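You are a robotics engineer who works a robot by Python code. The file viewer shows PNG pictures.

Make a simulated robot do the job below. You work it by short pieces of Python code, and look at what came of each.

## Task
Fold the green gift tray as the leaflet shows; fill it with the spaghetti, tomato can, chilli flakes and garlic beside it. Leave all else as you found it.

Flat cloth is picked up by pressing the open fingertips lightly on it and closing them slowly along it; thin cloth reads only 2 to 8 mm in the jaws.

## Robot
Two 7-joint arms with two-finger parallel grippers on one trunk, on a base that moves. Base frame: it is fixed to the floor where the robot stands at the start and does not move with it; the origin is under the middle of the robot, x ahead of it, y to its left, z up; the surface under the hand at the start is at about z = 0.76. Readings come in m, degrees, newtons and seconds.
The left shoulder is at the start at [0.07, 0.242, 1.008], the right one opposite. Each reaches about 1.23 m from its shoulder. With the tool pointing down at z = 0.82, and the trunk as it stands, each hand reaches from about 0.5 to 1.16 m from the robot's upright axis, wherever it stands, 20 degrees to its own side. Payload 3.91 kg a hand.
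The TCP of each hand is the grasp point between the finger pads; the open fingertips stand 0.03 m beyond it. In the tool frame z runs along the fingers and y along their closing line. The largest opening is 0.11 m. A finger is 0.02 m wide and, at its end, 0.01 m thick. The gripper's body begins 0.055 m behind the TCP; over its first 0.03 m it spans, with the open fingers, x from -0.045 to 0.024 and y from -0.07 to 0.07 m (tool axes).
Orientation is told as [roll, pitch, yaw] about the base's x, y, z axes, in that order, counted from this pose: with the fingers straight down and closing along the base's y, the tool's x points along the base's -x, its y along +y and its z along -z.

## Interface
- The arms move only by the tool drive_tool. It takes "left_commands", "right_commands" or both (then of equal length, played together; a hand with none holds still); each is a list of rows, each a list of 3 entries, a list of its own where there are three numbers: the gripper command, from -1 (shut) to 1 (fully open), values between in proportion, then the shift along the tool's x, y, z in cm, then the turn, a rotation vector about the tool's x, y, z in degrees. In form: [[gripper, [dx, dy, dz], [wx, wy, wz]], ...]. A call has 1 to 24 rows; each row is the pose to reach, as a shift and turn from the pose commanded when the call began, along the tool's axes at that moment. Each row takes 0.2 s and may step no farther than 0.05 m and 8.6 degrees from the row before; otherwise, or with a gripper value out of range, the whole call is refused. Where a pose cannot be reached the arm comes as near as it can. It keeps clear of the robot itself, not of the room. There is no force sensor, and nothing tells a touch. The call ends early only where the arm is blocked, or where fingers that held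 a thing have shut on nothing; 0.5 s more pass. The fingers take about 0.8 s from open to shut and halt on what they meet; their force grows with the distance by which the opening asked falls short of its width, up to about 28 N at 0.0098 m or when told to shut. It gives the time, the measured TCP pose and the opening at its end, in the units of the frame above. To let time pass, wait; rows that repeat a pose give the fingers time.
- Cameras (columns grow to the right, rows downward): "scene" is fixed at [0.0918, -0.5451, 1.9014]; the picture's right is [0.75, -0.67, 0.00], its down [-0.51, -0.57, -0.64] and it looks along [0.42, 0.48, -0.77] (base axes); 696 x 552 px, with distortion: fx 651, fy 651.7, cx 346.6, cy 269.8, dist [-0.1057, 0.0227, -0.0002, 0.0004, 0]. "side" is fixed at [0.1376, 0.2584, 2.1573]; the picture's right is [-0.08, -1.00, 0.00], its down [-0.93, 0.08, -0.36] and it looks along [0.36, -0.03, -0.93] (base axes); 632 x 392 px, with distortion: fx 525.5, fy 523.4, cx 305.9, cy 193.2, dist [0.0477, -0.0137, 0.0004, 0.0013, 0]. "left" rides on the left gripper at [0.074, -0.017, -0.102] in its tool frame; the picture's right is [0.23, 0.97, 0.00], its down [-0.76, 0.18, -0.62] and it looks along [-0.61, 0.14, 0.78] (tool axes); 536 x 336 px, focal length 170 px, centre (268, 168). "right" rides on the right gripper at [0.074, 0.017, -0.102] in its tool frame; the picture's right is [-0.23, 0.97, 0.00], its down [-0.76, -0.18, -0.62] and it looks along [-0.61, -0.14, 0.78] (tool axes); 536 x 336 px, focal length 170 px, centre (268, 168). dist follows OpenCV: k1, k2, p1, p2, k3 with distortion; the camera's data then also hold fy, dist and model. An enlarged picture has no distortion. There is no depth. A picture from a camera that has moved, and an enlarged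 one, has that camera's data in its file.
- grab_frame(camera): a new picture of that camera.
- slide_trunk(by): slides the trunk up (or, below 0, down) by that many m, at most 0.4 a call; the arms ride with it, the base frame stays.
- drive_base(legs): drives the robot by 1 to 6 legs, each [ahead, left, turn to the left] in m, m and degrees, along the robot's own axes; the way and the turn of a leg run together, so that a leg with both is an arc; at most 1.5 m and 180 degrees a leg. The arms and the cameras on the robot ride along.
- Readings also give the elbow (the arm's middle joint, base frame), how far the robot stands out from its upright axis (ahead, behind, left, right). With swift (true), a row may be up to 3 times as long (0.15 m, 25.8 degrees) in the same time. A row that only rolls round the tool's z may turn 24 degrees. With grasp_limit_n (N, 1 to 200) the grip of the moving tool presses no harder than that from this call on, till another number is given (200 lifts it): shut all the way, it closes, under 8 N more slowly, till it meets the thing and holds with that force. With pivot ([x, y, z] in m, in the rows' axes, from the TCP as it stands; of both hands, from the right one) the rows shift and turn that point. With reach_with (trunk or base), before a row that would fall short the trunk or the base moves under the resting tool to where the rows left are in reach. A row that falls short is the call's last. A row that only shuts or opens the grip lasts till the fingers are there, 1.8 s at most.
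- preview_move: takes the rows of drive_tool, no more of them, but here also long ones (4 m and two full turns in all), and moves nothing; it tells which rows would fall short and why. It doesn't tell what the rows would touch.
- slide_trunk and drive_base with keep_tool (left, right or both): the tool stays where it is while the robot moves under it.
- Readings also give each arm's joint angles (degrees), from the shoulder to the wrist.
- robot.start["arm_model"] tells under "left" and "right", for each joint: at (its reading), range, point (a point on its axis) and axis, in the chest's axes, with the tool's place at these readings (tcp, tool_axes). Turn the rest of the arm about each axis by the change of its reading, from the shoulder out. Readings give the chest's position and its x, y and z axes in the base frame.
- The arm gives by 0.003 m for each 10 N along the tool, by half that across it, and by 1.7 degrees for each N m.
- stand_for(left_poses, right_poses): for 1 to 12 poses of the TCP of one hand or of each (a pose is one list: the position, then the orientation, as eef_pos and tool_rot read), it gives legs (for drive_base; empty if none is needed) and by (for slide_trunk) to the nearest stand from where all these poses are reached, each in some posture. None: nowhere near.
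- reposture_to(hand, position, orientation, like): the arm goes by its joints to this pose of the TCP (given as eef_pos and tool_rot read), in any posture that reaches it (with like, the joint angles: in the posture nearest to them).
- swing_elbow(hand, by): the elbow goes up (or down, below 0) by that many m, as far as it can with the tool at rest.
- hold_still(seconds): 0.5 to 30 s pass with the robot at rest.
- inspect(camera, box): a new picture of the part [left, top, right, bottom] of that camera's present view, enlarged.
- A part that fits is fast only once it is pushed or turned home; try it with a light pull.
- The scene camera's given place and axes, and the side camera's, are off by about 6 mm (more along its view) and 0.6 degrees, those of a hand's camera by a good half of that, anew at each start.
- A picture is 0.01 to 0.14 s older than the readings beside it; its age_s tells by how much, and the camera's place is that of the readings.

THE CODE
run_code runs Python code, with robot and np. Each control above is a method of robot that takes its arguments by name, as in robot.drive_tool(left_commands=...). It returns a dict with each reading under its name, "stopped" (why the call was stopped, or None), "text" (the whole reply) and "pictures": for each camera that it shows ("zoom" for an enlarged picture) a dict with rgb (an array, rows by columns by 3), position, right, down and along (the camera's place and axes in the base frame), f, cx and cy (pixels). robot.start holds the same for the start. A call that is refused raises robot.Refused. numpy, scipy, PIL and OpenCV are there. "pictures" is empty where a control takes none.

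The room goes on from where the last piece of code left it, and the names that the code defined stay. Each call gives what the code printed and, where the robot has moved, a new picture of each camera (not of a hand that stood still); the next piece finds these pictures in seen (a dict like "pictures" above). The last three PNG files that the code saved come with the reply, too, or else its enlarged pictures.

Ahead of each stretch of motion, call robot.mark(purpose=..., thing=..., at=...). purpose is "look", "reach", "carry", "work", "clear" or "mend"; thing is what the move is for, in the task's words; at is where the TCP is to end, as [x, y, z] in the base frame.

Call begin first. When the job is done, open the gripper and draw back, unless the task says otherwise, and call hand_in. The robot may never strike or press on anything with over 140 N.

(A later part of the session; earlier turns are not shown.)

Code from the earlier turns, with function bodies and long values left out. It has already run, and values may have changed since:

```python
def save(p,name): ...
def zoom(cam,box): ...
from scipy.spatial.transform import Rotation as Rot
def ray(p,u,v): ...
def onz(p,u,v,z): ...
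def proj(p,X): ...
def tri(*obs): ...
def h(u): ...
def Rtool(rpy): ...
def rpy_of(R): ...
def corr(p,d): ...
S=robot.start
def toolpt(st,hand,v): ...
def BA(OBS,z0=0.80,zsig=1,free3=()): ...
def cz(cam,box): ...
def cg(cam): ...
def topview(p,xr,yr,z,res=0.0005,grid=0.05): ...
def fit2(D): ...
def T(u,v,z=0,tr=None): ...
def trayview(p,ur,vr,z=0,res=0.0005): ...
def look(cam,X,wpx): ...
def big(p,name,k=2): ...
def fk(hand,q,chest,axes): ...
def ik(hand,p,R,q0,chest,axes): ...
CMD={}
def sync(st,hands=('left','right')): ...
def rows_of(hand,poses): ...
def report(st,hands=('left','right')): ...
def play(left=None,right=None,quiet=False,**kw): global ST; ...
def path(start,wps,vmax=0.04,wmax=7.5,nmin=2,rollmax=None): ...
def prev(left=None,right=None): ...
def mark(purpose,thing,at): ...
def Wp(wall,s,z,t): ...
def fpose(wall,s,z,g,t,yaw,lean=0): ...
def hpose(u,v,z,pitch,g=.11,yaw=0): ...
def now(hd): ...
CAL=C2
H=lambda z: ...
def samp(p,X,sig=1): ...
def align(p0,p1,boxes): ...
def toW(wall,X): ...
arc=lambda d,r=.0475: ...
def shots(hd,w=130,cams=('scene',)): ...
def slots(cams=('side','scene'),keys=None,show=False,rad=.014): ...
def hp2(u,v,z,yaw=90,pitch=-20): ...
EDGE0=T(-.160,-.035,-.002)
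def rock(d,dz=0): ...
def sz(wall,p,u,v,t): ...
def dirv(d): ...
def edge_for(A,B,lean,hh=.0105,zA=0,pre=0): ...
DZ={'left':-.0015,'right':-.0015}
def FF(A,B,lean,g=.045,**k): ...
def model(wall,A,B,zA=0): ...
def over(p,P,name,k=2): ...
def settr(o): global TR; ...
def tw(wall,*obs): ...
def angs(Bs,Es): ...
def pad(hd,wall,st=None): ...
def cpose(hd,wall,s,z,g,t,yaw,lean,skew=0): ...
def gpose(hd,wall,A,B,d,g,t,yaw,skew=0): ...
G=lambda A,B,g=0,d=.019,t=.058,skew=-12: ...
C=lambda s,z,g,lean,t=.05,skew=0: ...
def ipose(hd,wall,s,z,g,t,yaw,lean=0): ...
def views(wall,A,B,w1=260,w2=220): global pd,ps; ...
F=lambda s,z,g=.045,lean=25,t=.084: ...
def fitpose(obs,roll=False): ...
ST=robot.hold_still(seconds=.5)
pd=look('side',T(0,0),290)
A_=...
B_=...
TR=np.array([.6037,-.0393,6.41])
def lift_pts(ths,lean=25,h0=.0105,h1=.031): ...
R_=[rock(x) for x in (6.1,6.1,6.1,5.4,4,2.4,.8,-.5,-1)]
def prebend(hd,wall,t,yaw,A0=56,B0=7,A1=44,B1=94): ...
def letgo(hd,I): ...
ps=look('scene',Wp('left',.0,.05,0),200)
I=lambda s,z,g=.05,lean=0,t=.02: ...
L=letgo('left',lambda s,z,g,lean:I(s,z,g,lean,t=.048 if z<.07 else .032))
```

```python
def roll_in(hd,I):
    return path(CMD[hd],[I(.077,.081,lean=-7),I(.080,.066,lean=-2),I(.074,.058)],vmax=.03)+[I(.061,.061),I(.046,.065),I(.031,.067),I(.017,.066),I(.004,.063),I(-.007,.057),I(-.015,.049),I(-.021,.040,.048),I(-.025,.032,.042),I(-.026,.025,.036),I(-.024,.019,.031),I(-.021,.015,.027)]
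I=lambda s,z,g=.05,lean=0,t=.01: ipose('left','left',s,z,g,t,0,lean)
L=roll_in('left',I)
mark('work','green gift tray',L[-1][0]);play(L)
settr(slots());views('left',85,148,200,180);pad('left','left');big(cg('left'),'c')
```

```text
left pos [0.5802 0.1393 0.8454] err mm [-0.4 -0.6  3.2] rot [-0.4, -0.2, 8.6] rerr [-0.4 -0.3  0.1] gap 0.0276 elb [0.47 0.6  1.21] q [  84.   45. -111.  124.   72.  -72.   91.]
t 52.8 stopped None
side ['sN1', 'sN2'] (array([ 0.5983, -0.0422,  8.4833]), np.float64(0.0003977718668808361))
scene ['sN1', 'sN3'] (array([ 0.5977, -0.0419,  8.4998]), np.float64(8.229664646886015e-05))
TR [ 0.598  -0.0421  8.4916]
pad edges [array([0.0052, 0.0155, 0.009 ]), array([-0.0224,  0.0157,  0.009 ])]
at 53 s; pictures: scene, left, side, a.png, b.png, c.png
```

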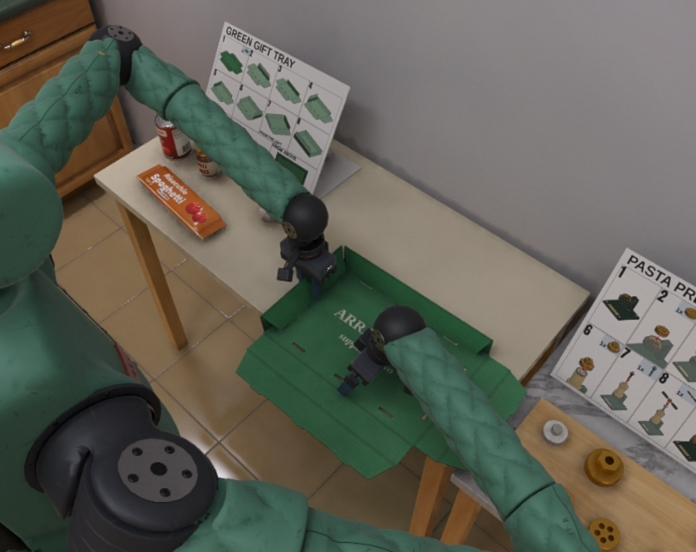

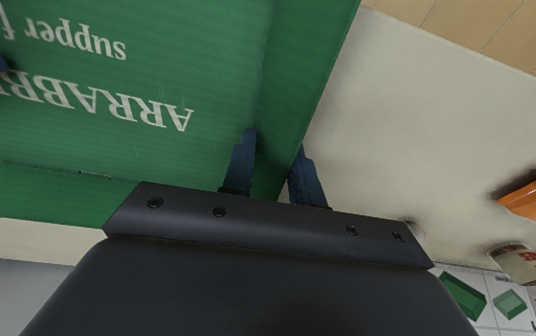

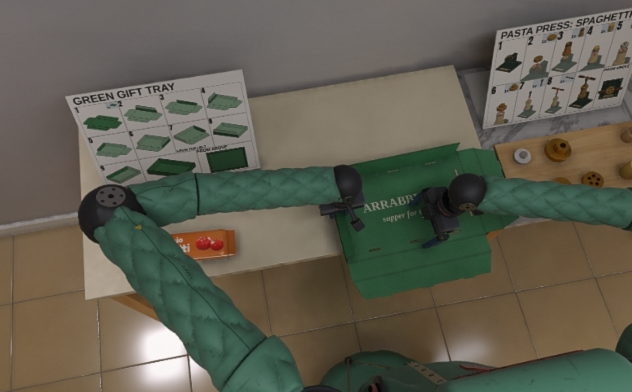

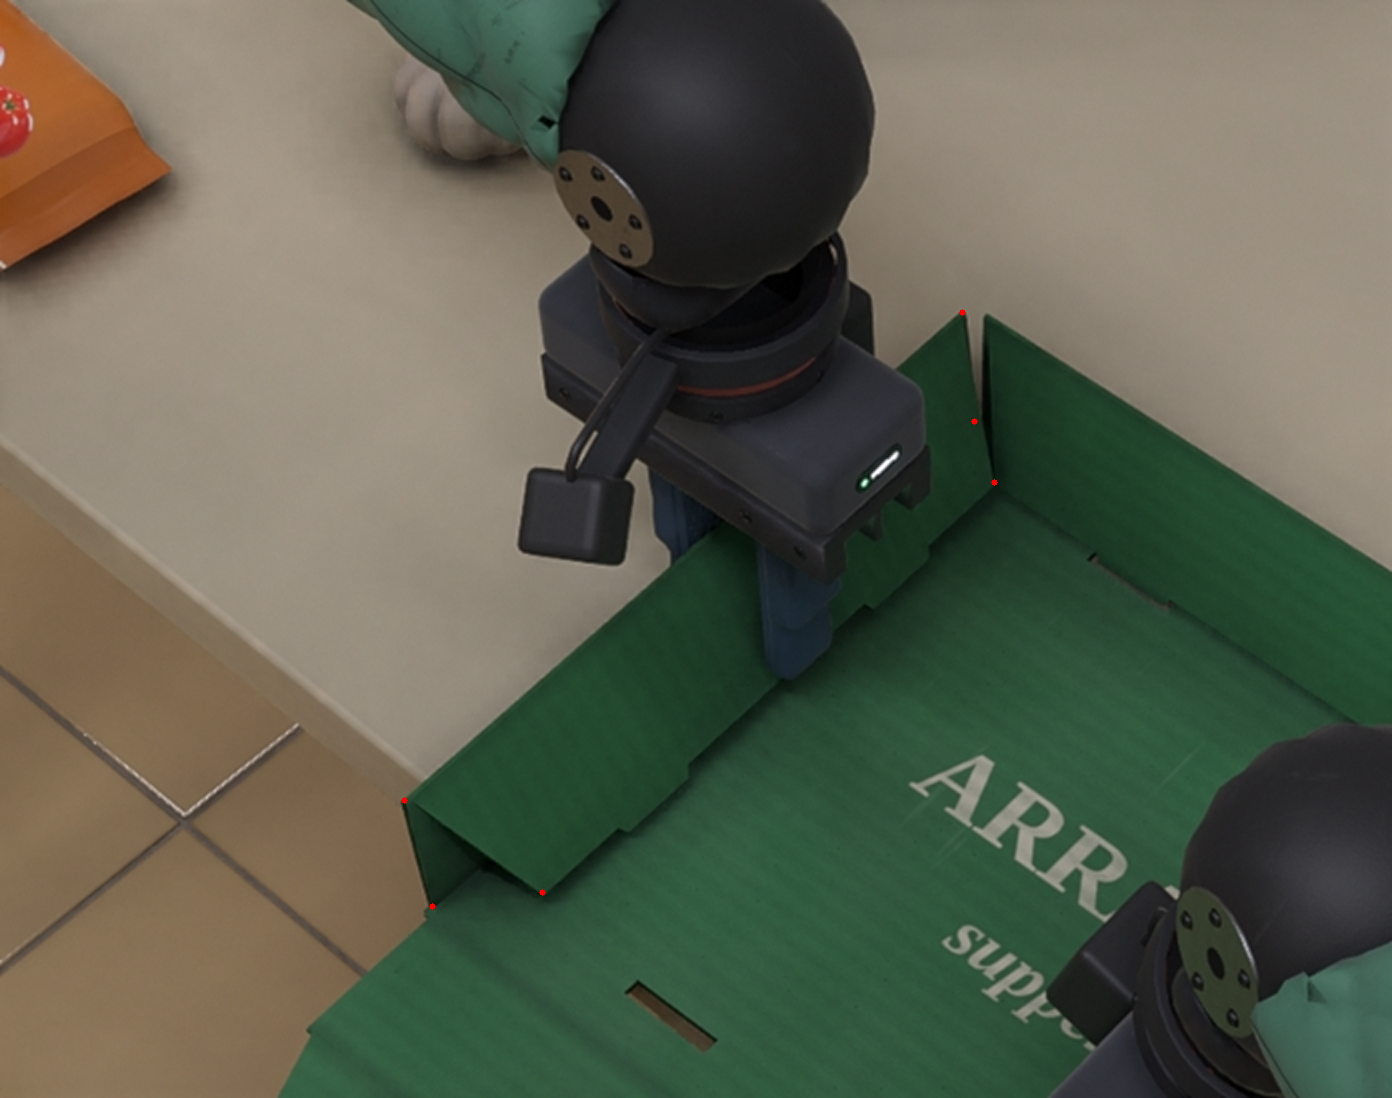

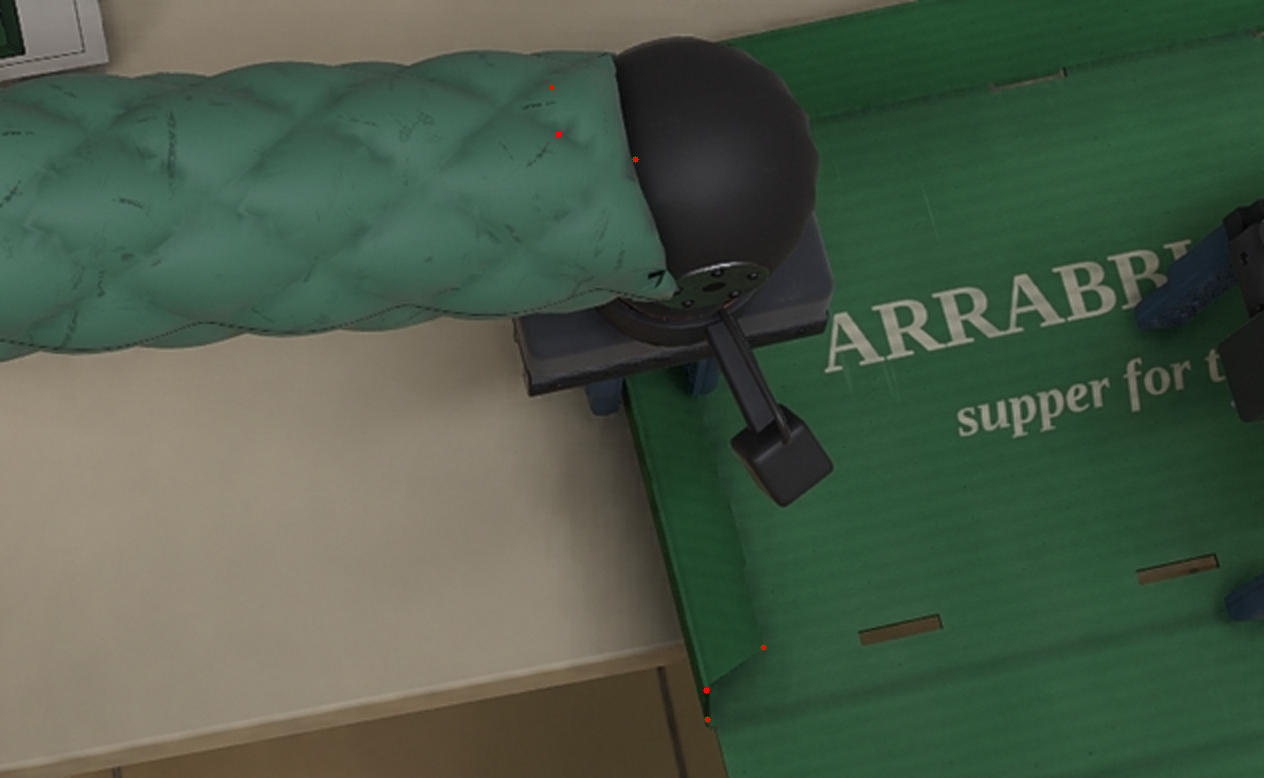

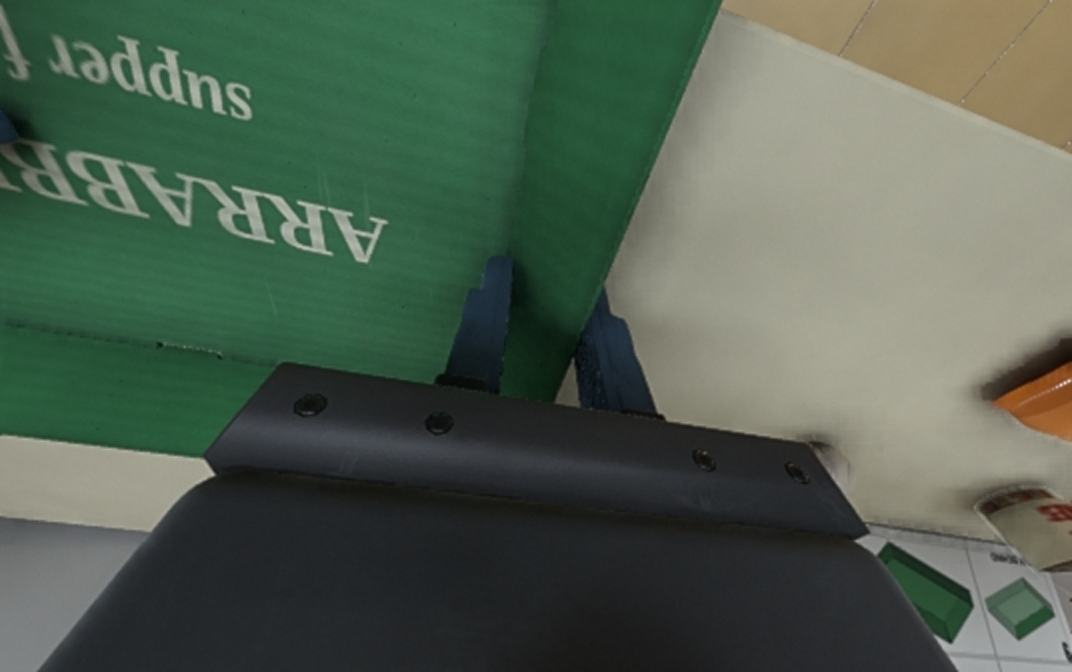

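```python
L=[I(-.0165,.013,.021),I(-.014,.011,.015),I(-.013,.010,.010)]
mark('work','green gift tray',L[-1][0]);play(L)
settr(slots());views('left',90,158,140,140);pad('left','left');big(cg('left'),'c')
```

```text
left pos [0.579 0.141 0.844] err mm [-2.   1.6  6.8] rot [-1.0, 0.1, 8.5] rerr [-1. -0.  0.] gap 0.0203 elb [0.47 0.6  1.2 ] q [  84.   46. -111.  124.   72.  -71.   90.]
t 53.6 stopped None
side ['sN1', 'sN2'] (array([ 0.5984, -0.0423,  8.4935]), np.float64(0.0002518729094746139))
scene ['sN1', 'sN3'] (array([ 0.5977, -0.0419,  8.5227]), np.float64(0.00012530004968484831))
TR [ 0.598  -0.0421  8.5081]
pad edges [array([0.0032, 0.015 , 0.009 ]), array([-0.0171,  0.0154,  0.009 ])]
at 54 s; pictures: scene, left, side, a.png, b.png, c.png
```

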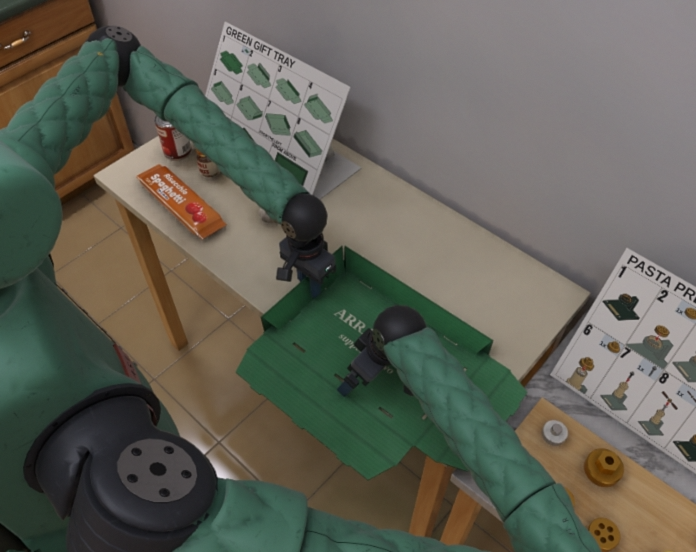

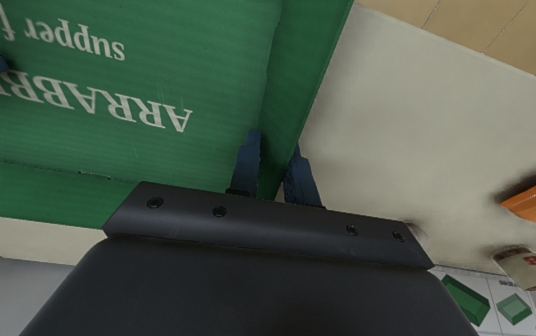

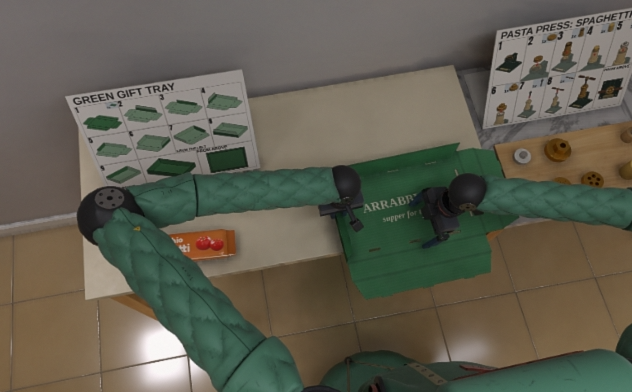

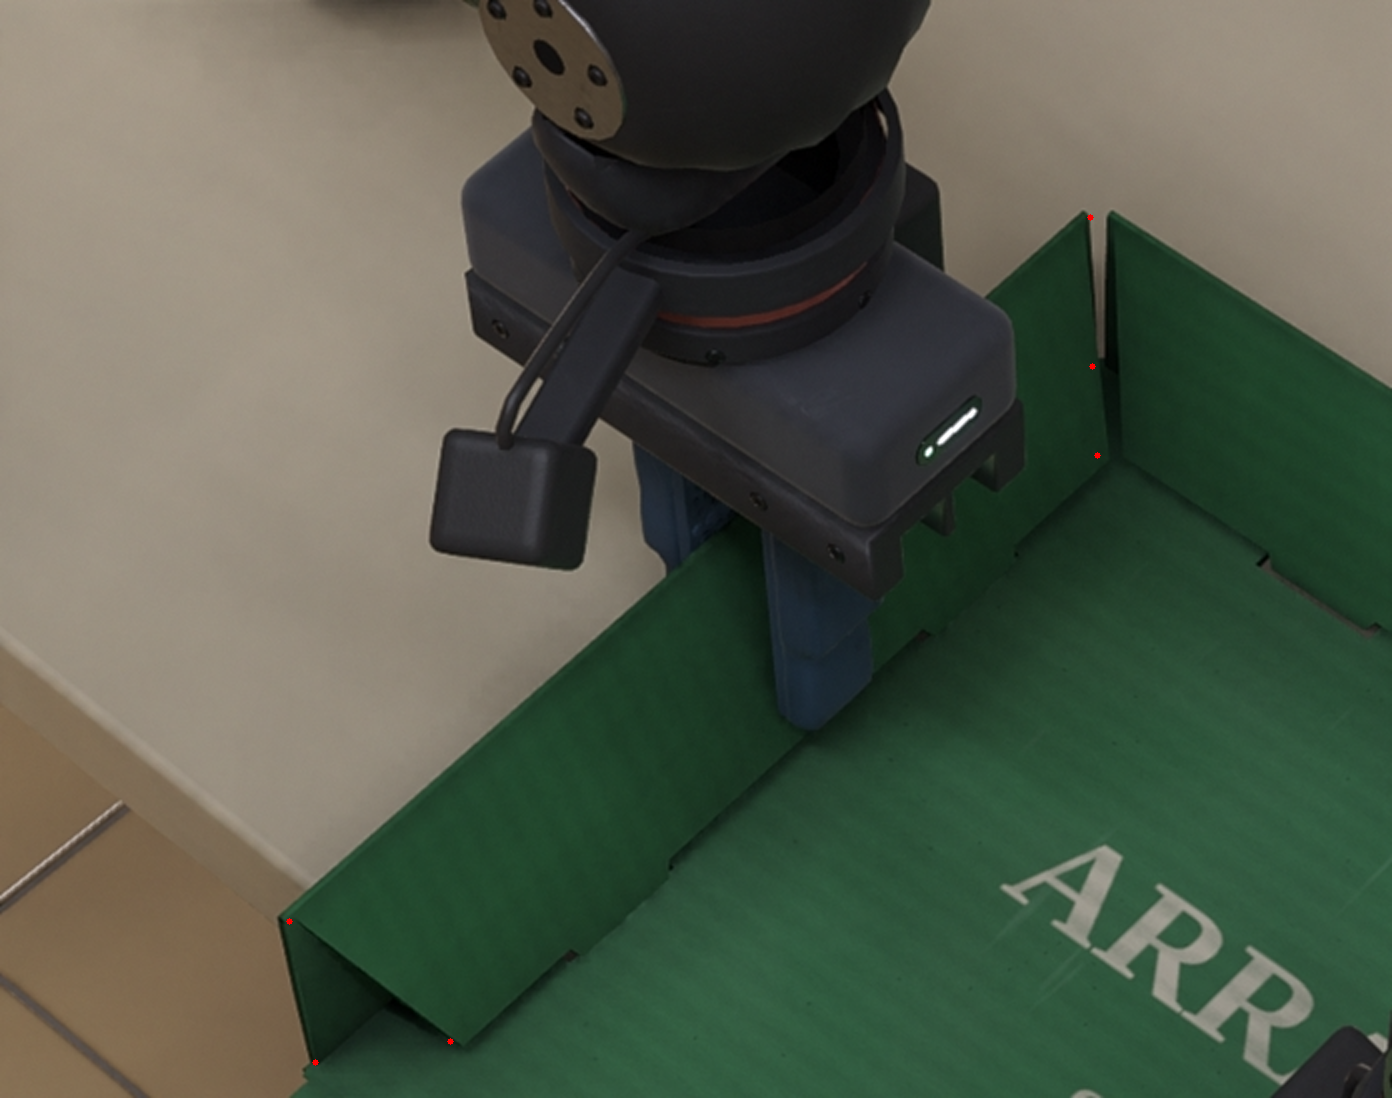

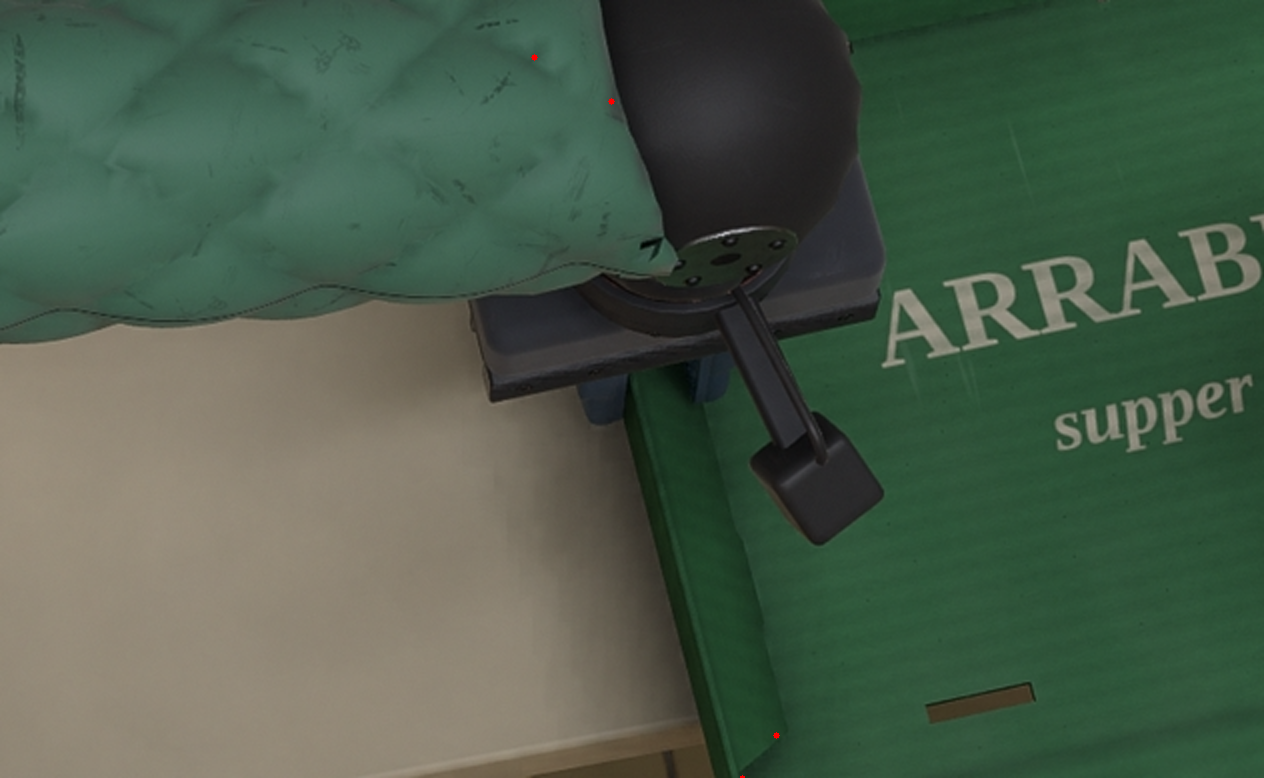

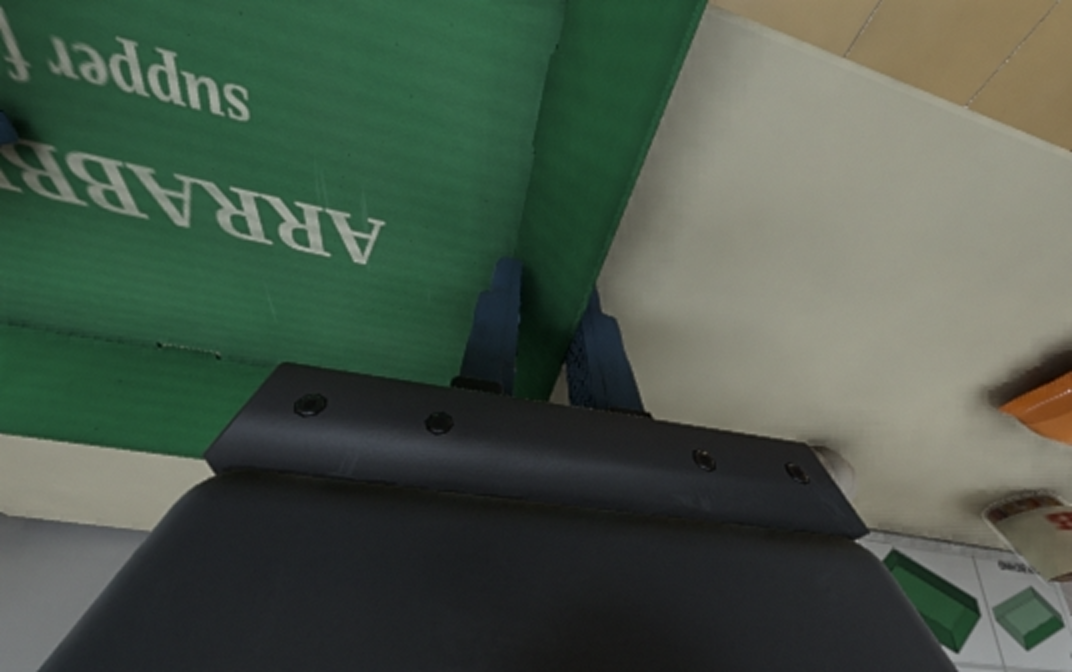

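```python
L=[I(-.0095,.0135,.010)]
mark('work','green gift tray',L[-1][0]);play(L)
settr(slots());views('left',90,158,140,140);pad('left','left')
```

```text
left pos [0.578  0.1417 0.8438] err mm [-2.5 -1.2  3.1] rot [-1.0, 0.1, 8.5] rerr [-1. -0. -0.] gap 0.0165 elb [0.47 0.61 1.2 ] q [  84.   46. -111.  124.   72.  -71.   90.]
t 54.2 stopped None
side ['sN1', 'sN2'] (array([ 0.5984, -0.0423,  8.4676]), np.float64(0.0002927728094001686))
scene ['sN1', 'sN3'] (array([ 0.5977, -0.0418,  8.5129]), np.float64(0.000142967800412043))
TR [ 0.598  -0.0421  8.4903]
pad edges [array([0.0019, 0.0145, 0.0075]), array([-0.0146,  0.0148,  0.0076])]
at 54 s; pictures: scene, left, side, a.png, b.png
```

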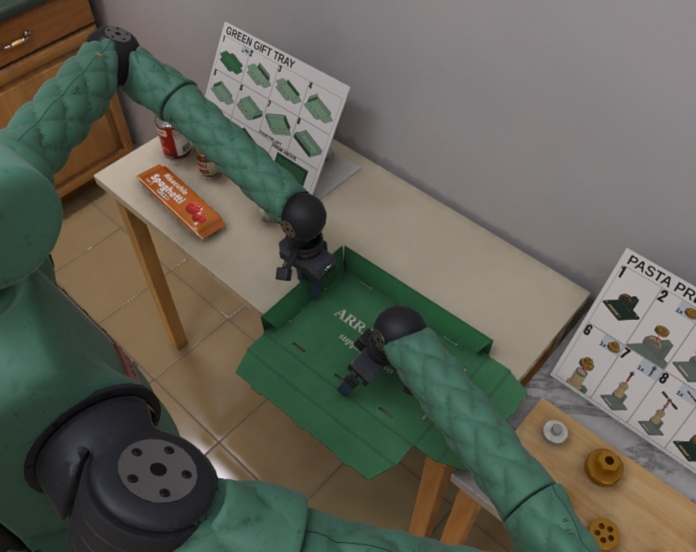

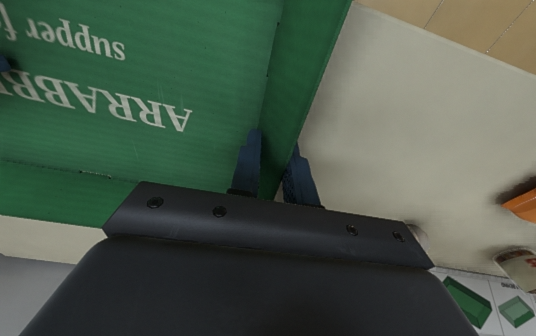

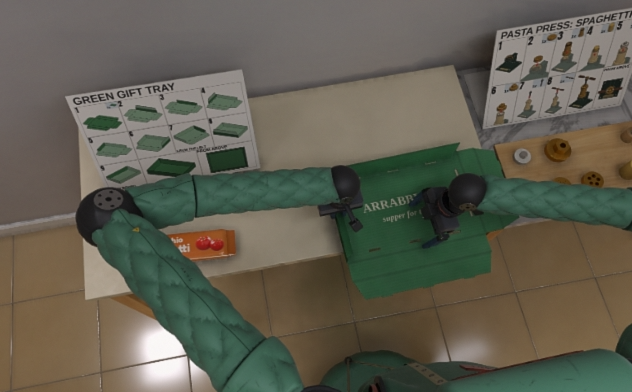

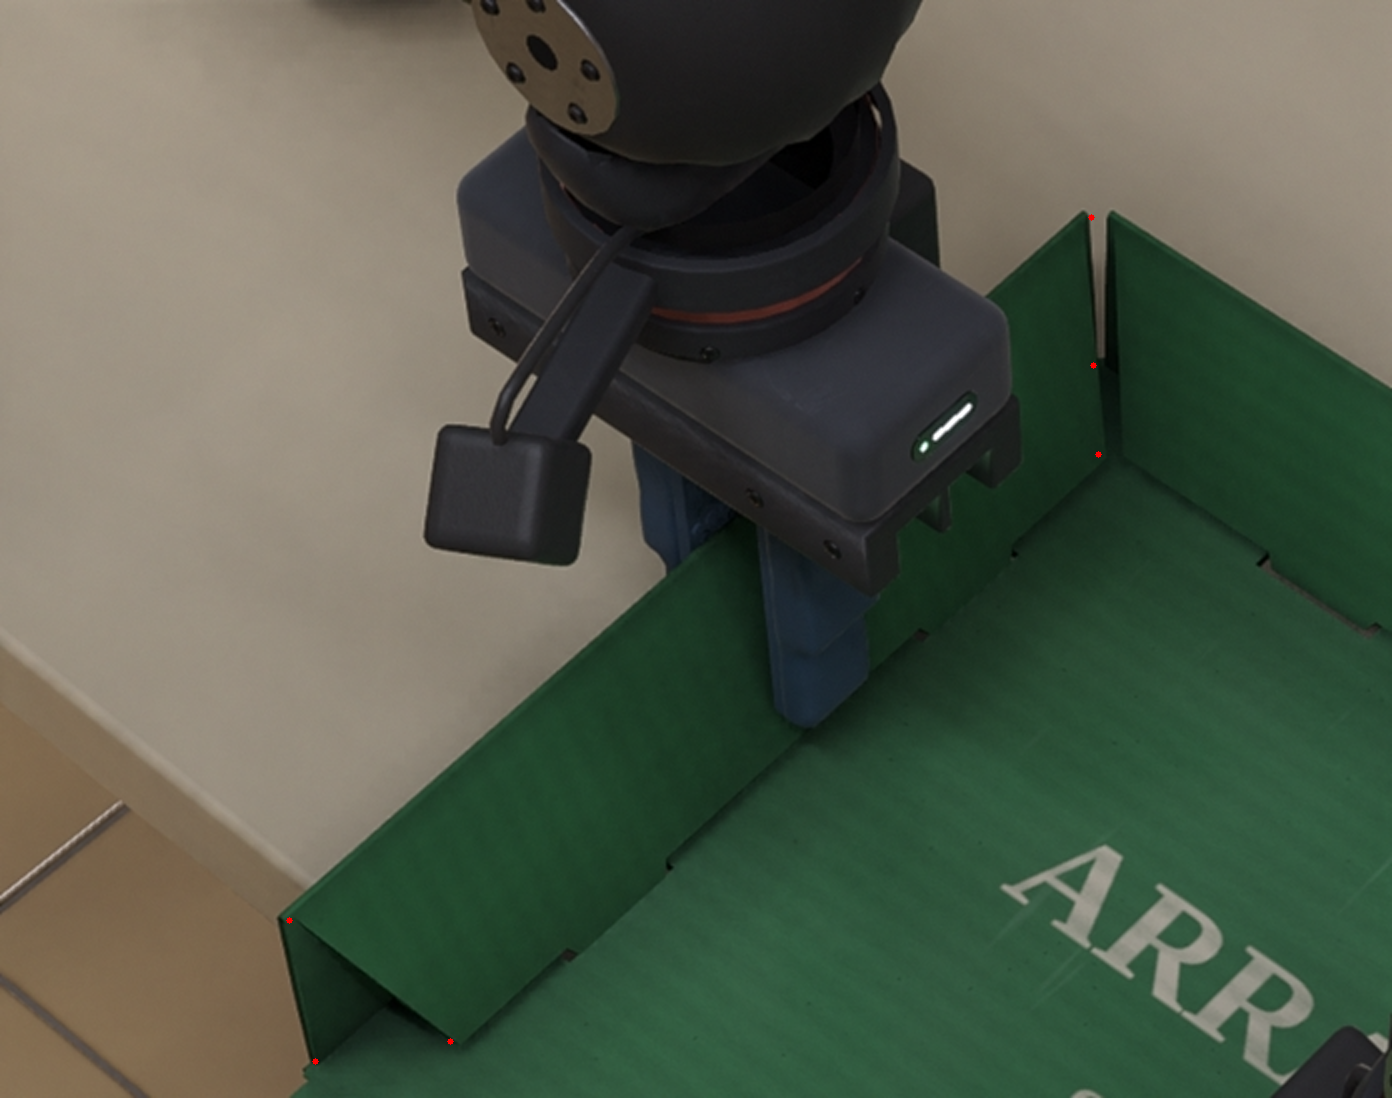

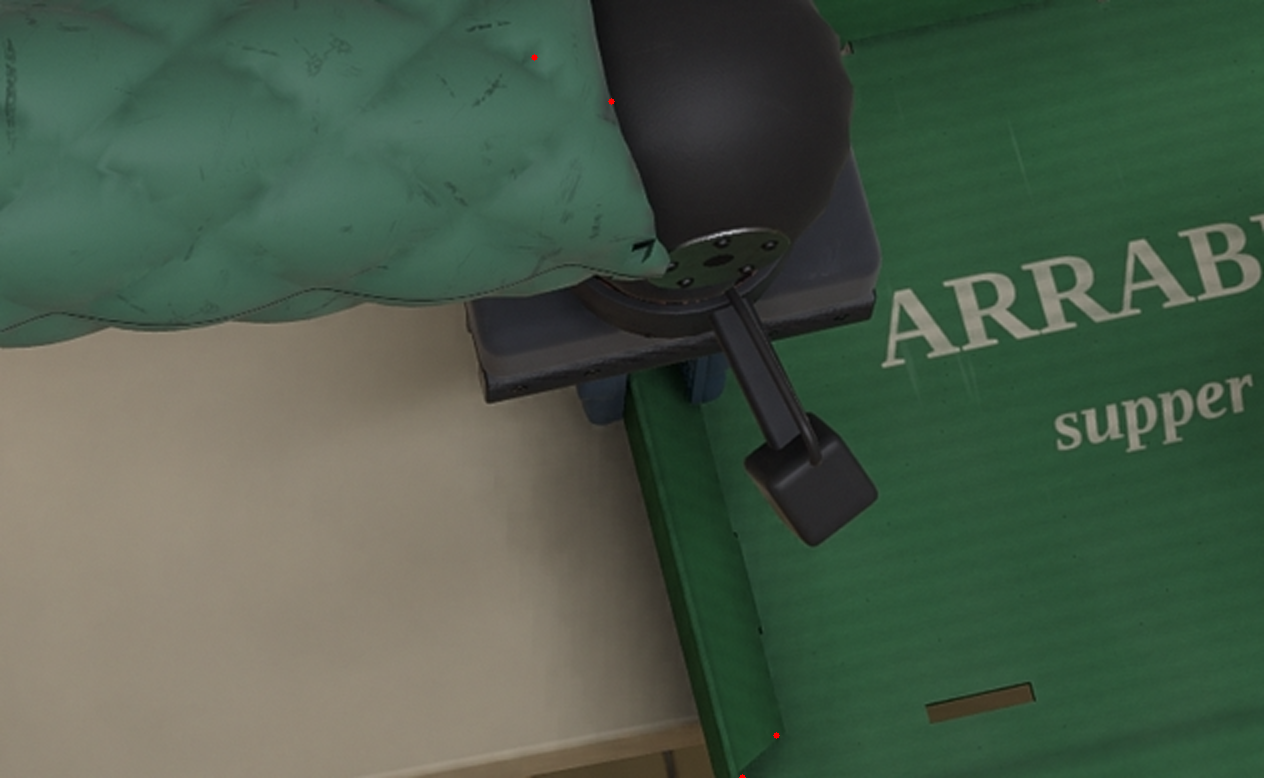

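```python
ps=look('scene',np.array([.68,-.38,.78]),200);big(ps,'a');pd=look('side',np.array([.68,-.38,.78]),160);big(pd,'b')
p0=corr(S['pictures']['right'],CAL['right']);big(p0,'c')
```

```text
at 54 s; pictures: a.png, b.png, c.png
```

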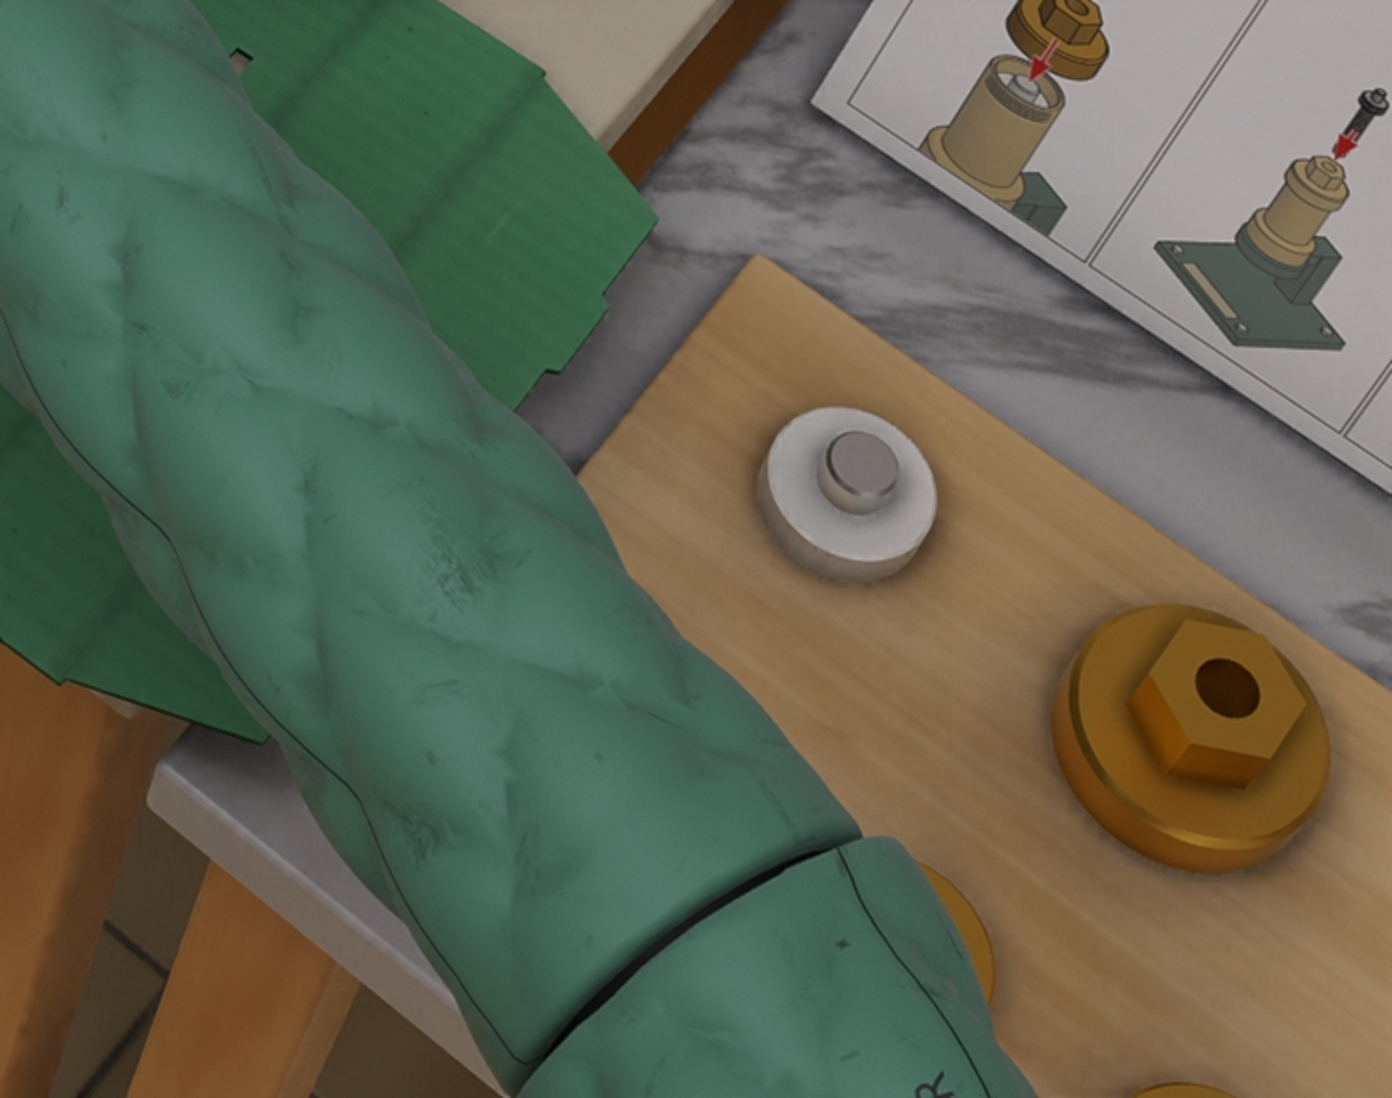

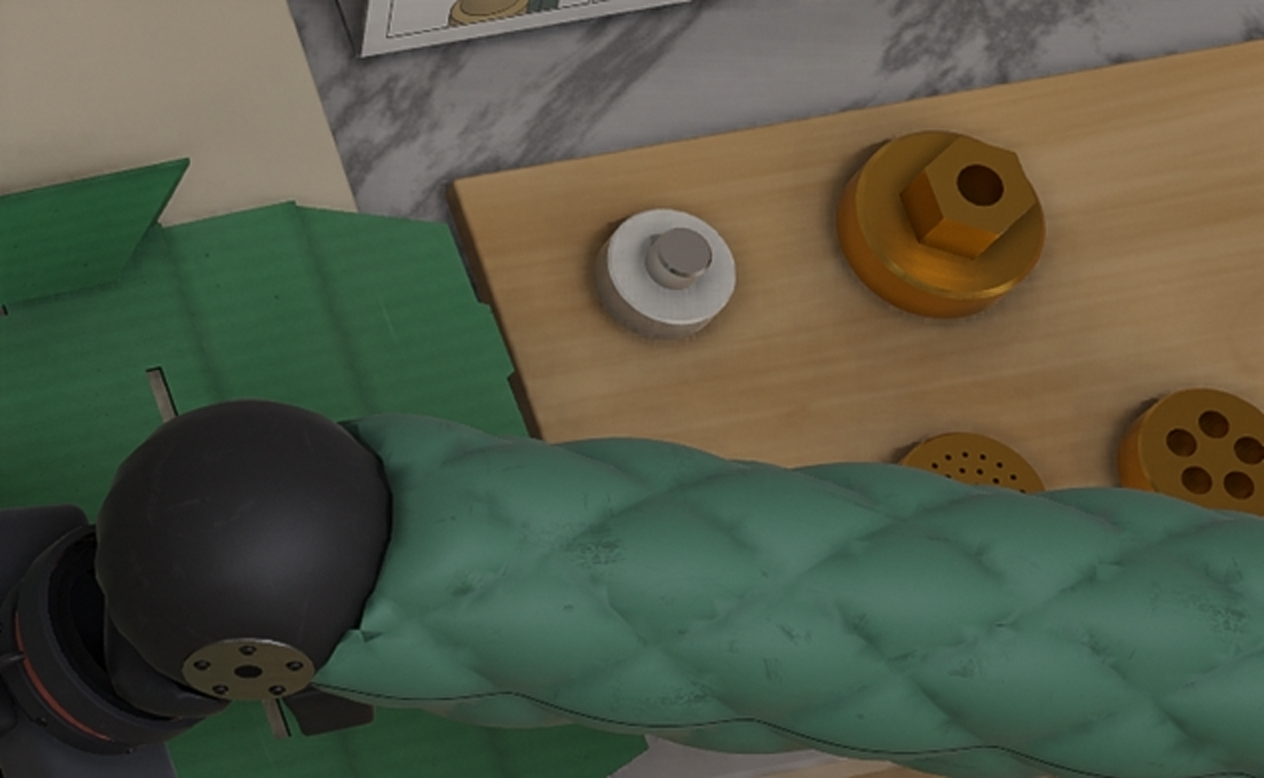

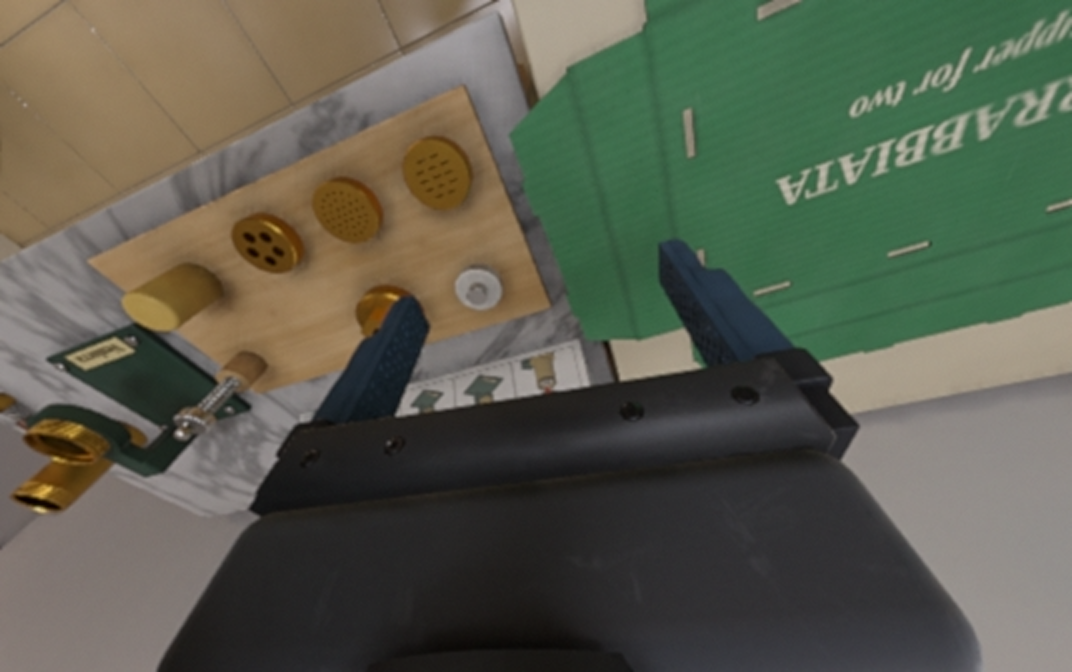

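```python
def t3(*obs): return tri(*[(p,h(u),h(v)) for p,u,v in obs])
print('board',t3((ps,758,255),(pd,456,182)),'knob',t3((ps,863,462),(pd,684,250)),'nut',t3((ps,1227,688),(pd,980,185)),'leaflet',t3((ps,811,102),(pd,361,56)))
e1=onz(pd,h(288),h(0),.797);e2=onz(pd,h(356),h(210),.797);print('edge',e1,e2)
print('board near corner',onz(p0,h(463),h(86),.76))
TRs=TR.copy();TR=np.array([.678,-.022,7.0])
print(toW('right',e1),toW('right',e2),toW('near',EDGE0),toW('right',t3((ps,758,255),(pd,456,182))[0]))
q=np.array(ST['right_joint angles'])
for nm,P in (('r0',fpose('right',.108,-.013,.045,0,0,25)),('r1',gpose('right','right',44,94,.019,0,0,0)),('r2',gpose('right','right',36,90,.019,0,0,0)),('n0',fpose('near',.108,-.013,.045,-.05,90,25)),('n1',gpose('right','near',56,7,.019,0,-.05,90)),('n2',gpose('right','near',44,94,.019,0,-.05,90))):
    q,e,el=ik('right',P[0],P[1],q,np.array(ST['chest position']),ST['chest axes']);print(nm,P[0],np.round(q),round(e,2),el)
TR=TRs
```

```text
board (array([ 0.7724, -0.3357,  0.7684]), [0.0001, 0.0001]) knob (array([ 0.7263, -0.4001,  0.7968]), [0.0004, 0.0004]) nut (array([ 0.7378, -0.5045,  0.8115]), [0.0003, 0.0003]) leaflet (array([ 0.8294, -0.3129,  0.7626]), [0.0002, 0.0002])
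edge [ 0.8374 -0.2763  0.797 ] [ 0.7508 -0.2852  0.797 ]
board near corner [ 0.5658 -0.3599  0.76  ]
[ 0.0819 -0.0022  0.1272] [ 0.0801 -0.0022  0.0402] [ 0.0542 -0.002  -0.0426] [ 0.1329 -0.0308  0.0554]
r0 [ 0.7134 -0.3101  0.8229] [ 59.  59. -78. 101.  94. -65.  28.] 0.0 [ 0.337  -0.6886  1.1057]
r1 [ 0.7011 -0.2105  0.8657] [  81.   34. -108.  105.   58. -115.   67.] 0.01 [ 0.5307 -0.5125  1.1706]
r2 [ 0.7026 -0.2226  0.8671] [  80.   39. -104.  107.   61. -106.   65.] 0.0 [ 0.505  -0.5525  1.1708]
n0 [ 0.4605 -0.0991  0.8229] [  84.   38. -126.  140.   30.  -77.   20.] 0.01 [ 0.5079 -0.5528  1.1885]
n1 [ 0.5097 -0.093   0.8825] [  90.   39. -122.  139.   37.  -75.   16.] 0.0 [ 0.5082 -0.5597  1.2402]
n2 [ 0.5601 -0.0869  0.8657] [ 74.  34. -99. 103. 116. -98. -27.] 0.01 [ 0.5172 -0.5165  1.1249]
at 54 s; pictures: none, as the robot has not moved
```

```python
TR0=TR.copy(); TR1=np.array([.688,-.023,7.0])
Q=Rot.from_euler('z',TR1[2]-TR0[2],degrees=True).as_matrix()
p,R,g=CMD['left']; endL=(T(0,0,tr=TR1)+Q@(p-T(0,0,tr=TR0))+[0,0,.001],Q@R,g)
L=[CMD['left']]*2+path(CMD['left'],[endL],nmin=9)
TR=TR1.copy()
DZ['right']=-.0025
Fr=lambda s,z,g=.045,lean=25,t=0: fpose('right',s,z+DZ['right'],g,t,0,lean)
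p,R,g=CMD['right']
e=Fr(.112,.014)
R_=path(CMD['right'],[(p+[0,-.002,.022],R,.10),(T(-.06,-.18,.085),Rot.from_rotvec(Rot.from_matrix(e[1]@R.T).as_rotvec()*.55).as_matrix()@R,.07),e])
print(len(L),len(R_));prev(L,R_)
mark('carry','green gift tray',endL[0])
play(L,R_)
settr(slots());ps=look('scene',T(0,0),330);big(ps,'a')
```

```text
11 18
every row is in reach
left pos [0.6742 0.1604 0.845 ] err mm [-1.  -1.9  3.3] rot [-0.6, 0.2, 6.8] rerr [-0.6  0.1 -0.2] gap 0.0164 elb [0.48 0.59 1.22] q [  86.   44. -110.  113.   78.  -69.   78.]
right pos [ 0.7231 -0.3141  0.8504] err mm [-0.8  1.   3. ] rot [25.1, -0.1, 6.8] rerr [ 0.1 -0.1 -0.2] gap 0.046 elb [ 0.33 -0.7   1.12] q [ 60.  60. -76. 103.  95. -67.  29.]
t 58.3 stopped None
side ['sN1', 'sN2', 'sN3', 'sR1', 'sR2'] (array([ 0.6876, -0.0235,  6.2838]), np.float64(0.0002500801290232363))
scene ['sN1', 'sN2', 'sN3', 'sR1', 'sR2'] (array([ 0.6868, -0.0234,  6.2915]), np.float64(0.0002724265954235916))
TR [ 0.6872 -0.0234  6.2877]
at 58 s; pictures: scene, right, left, side, a.png
```

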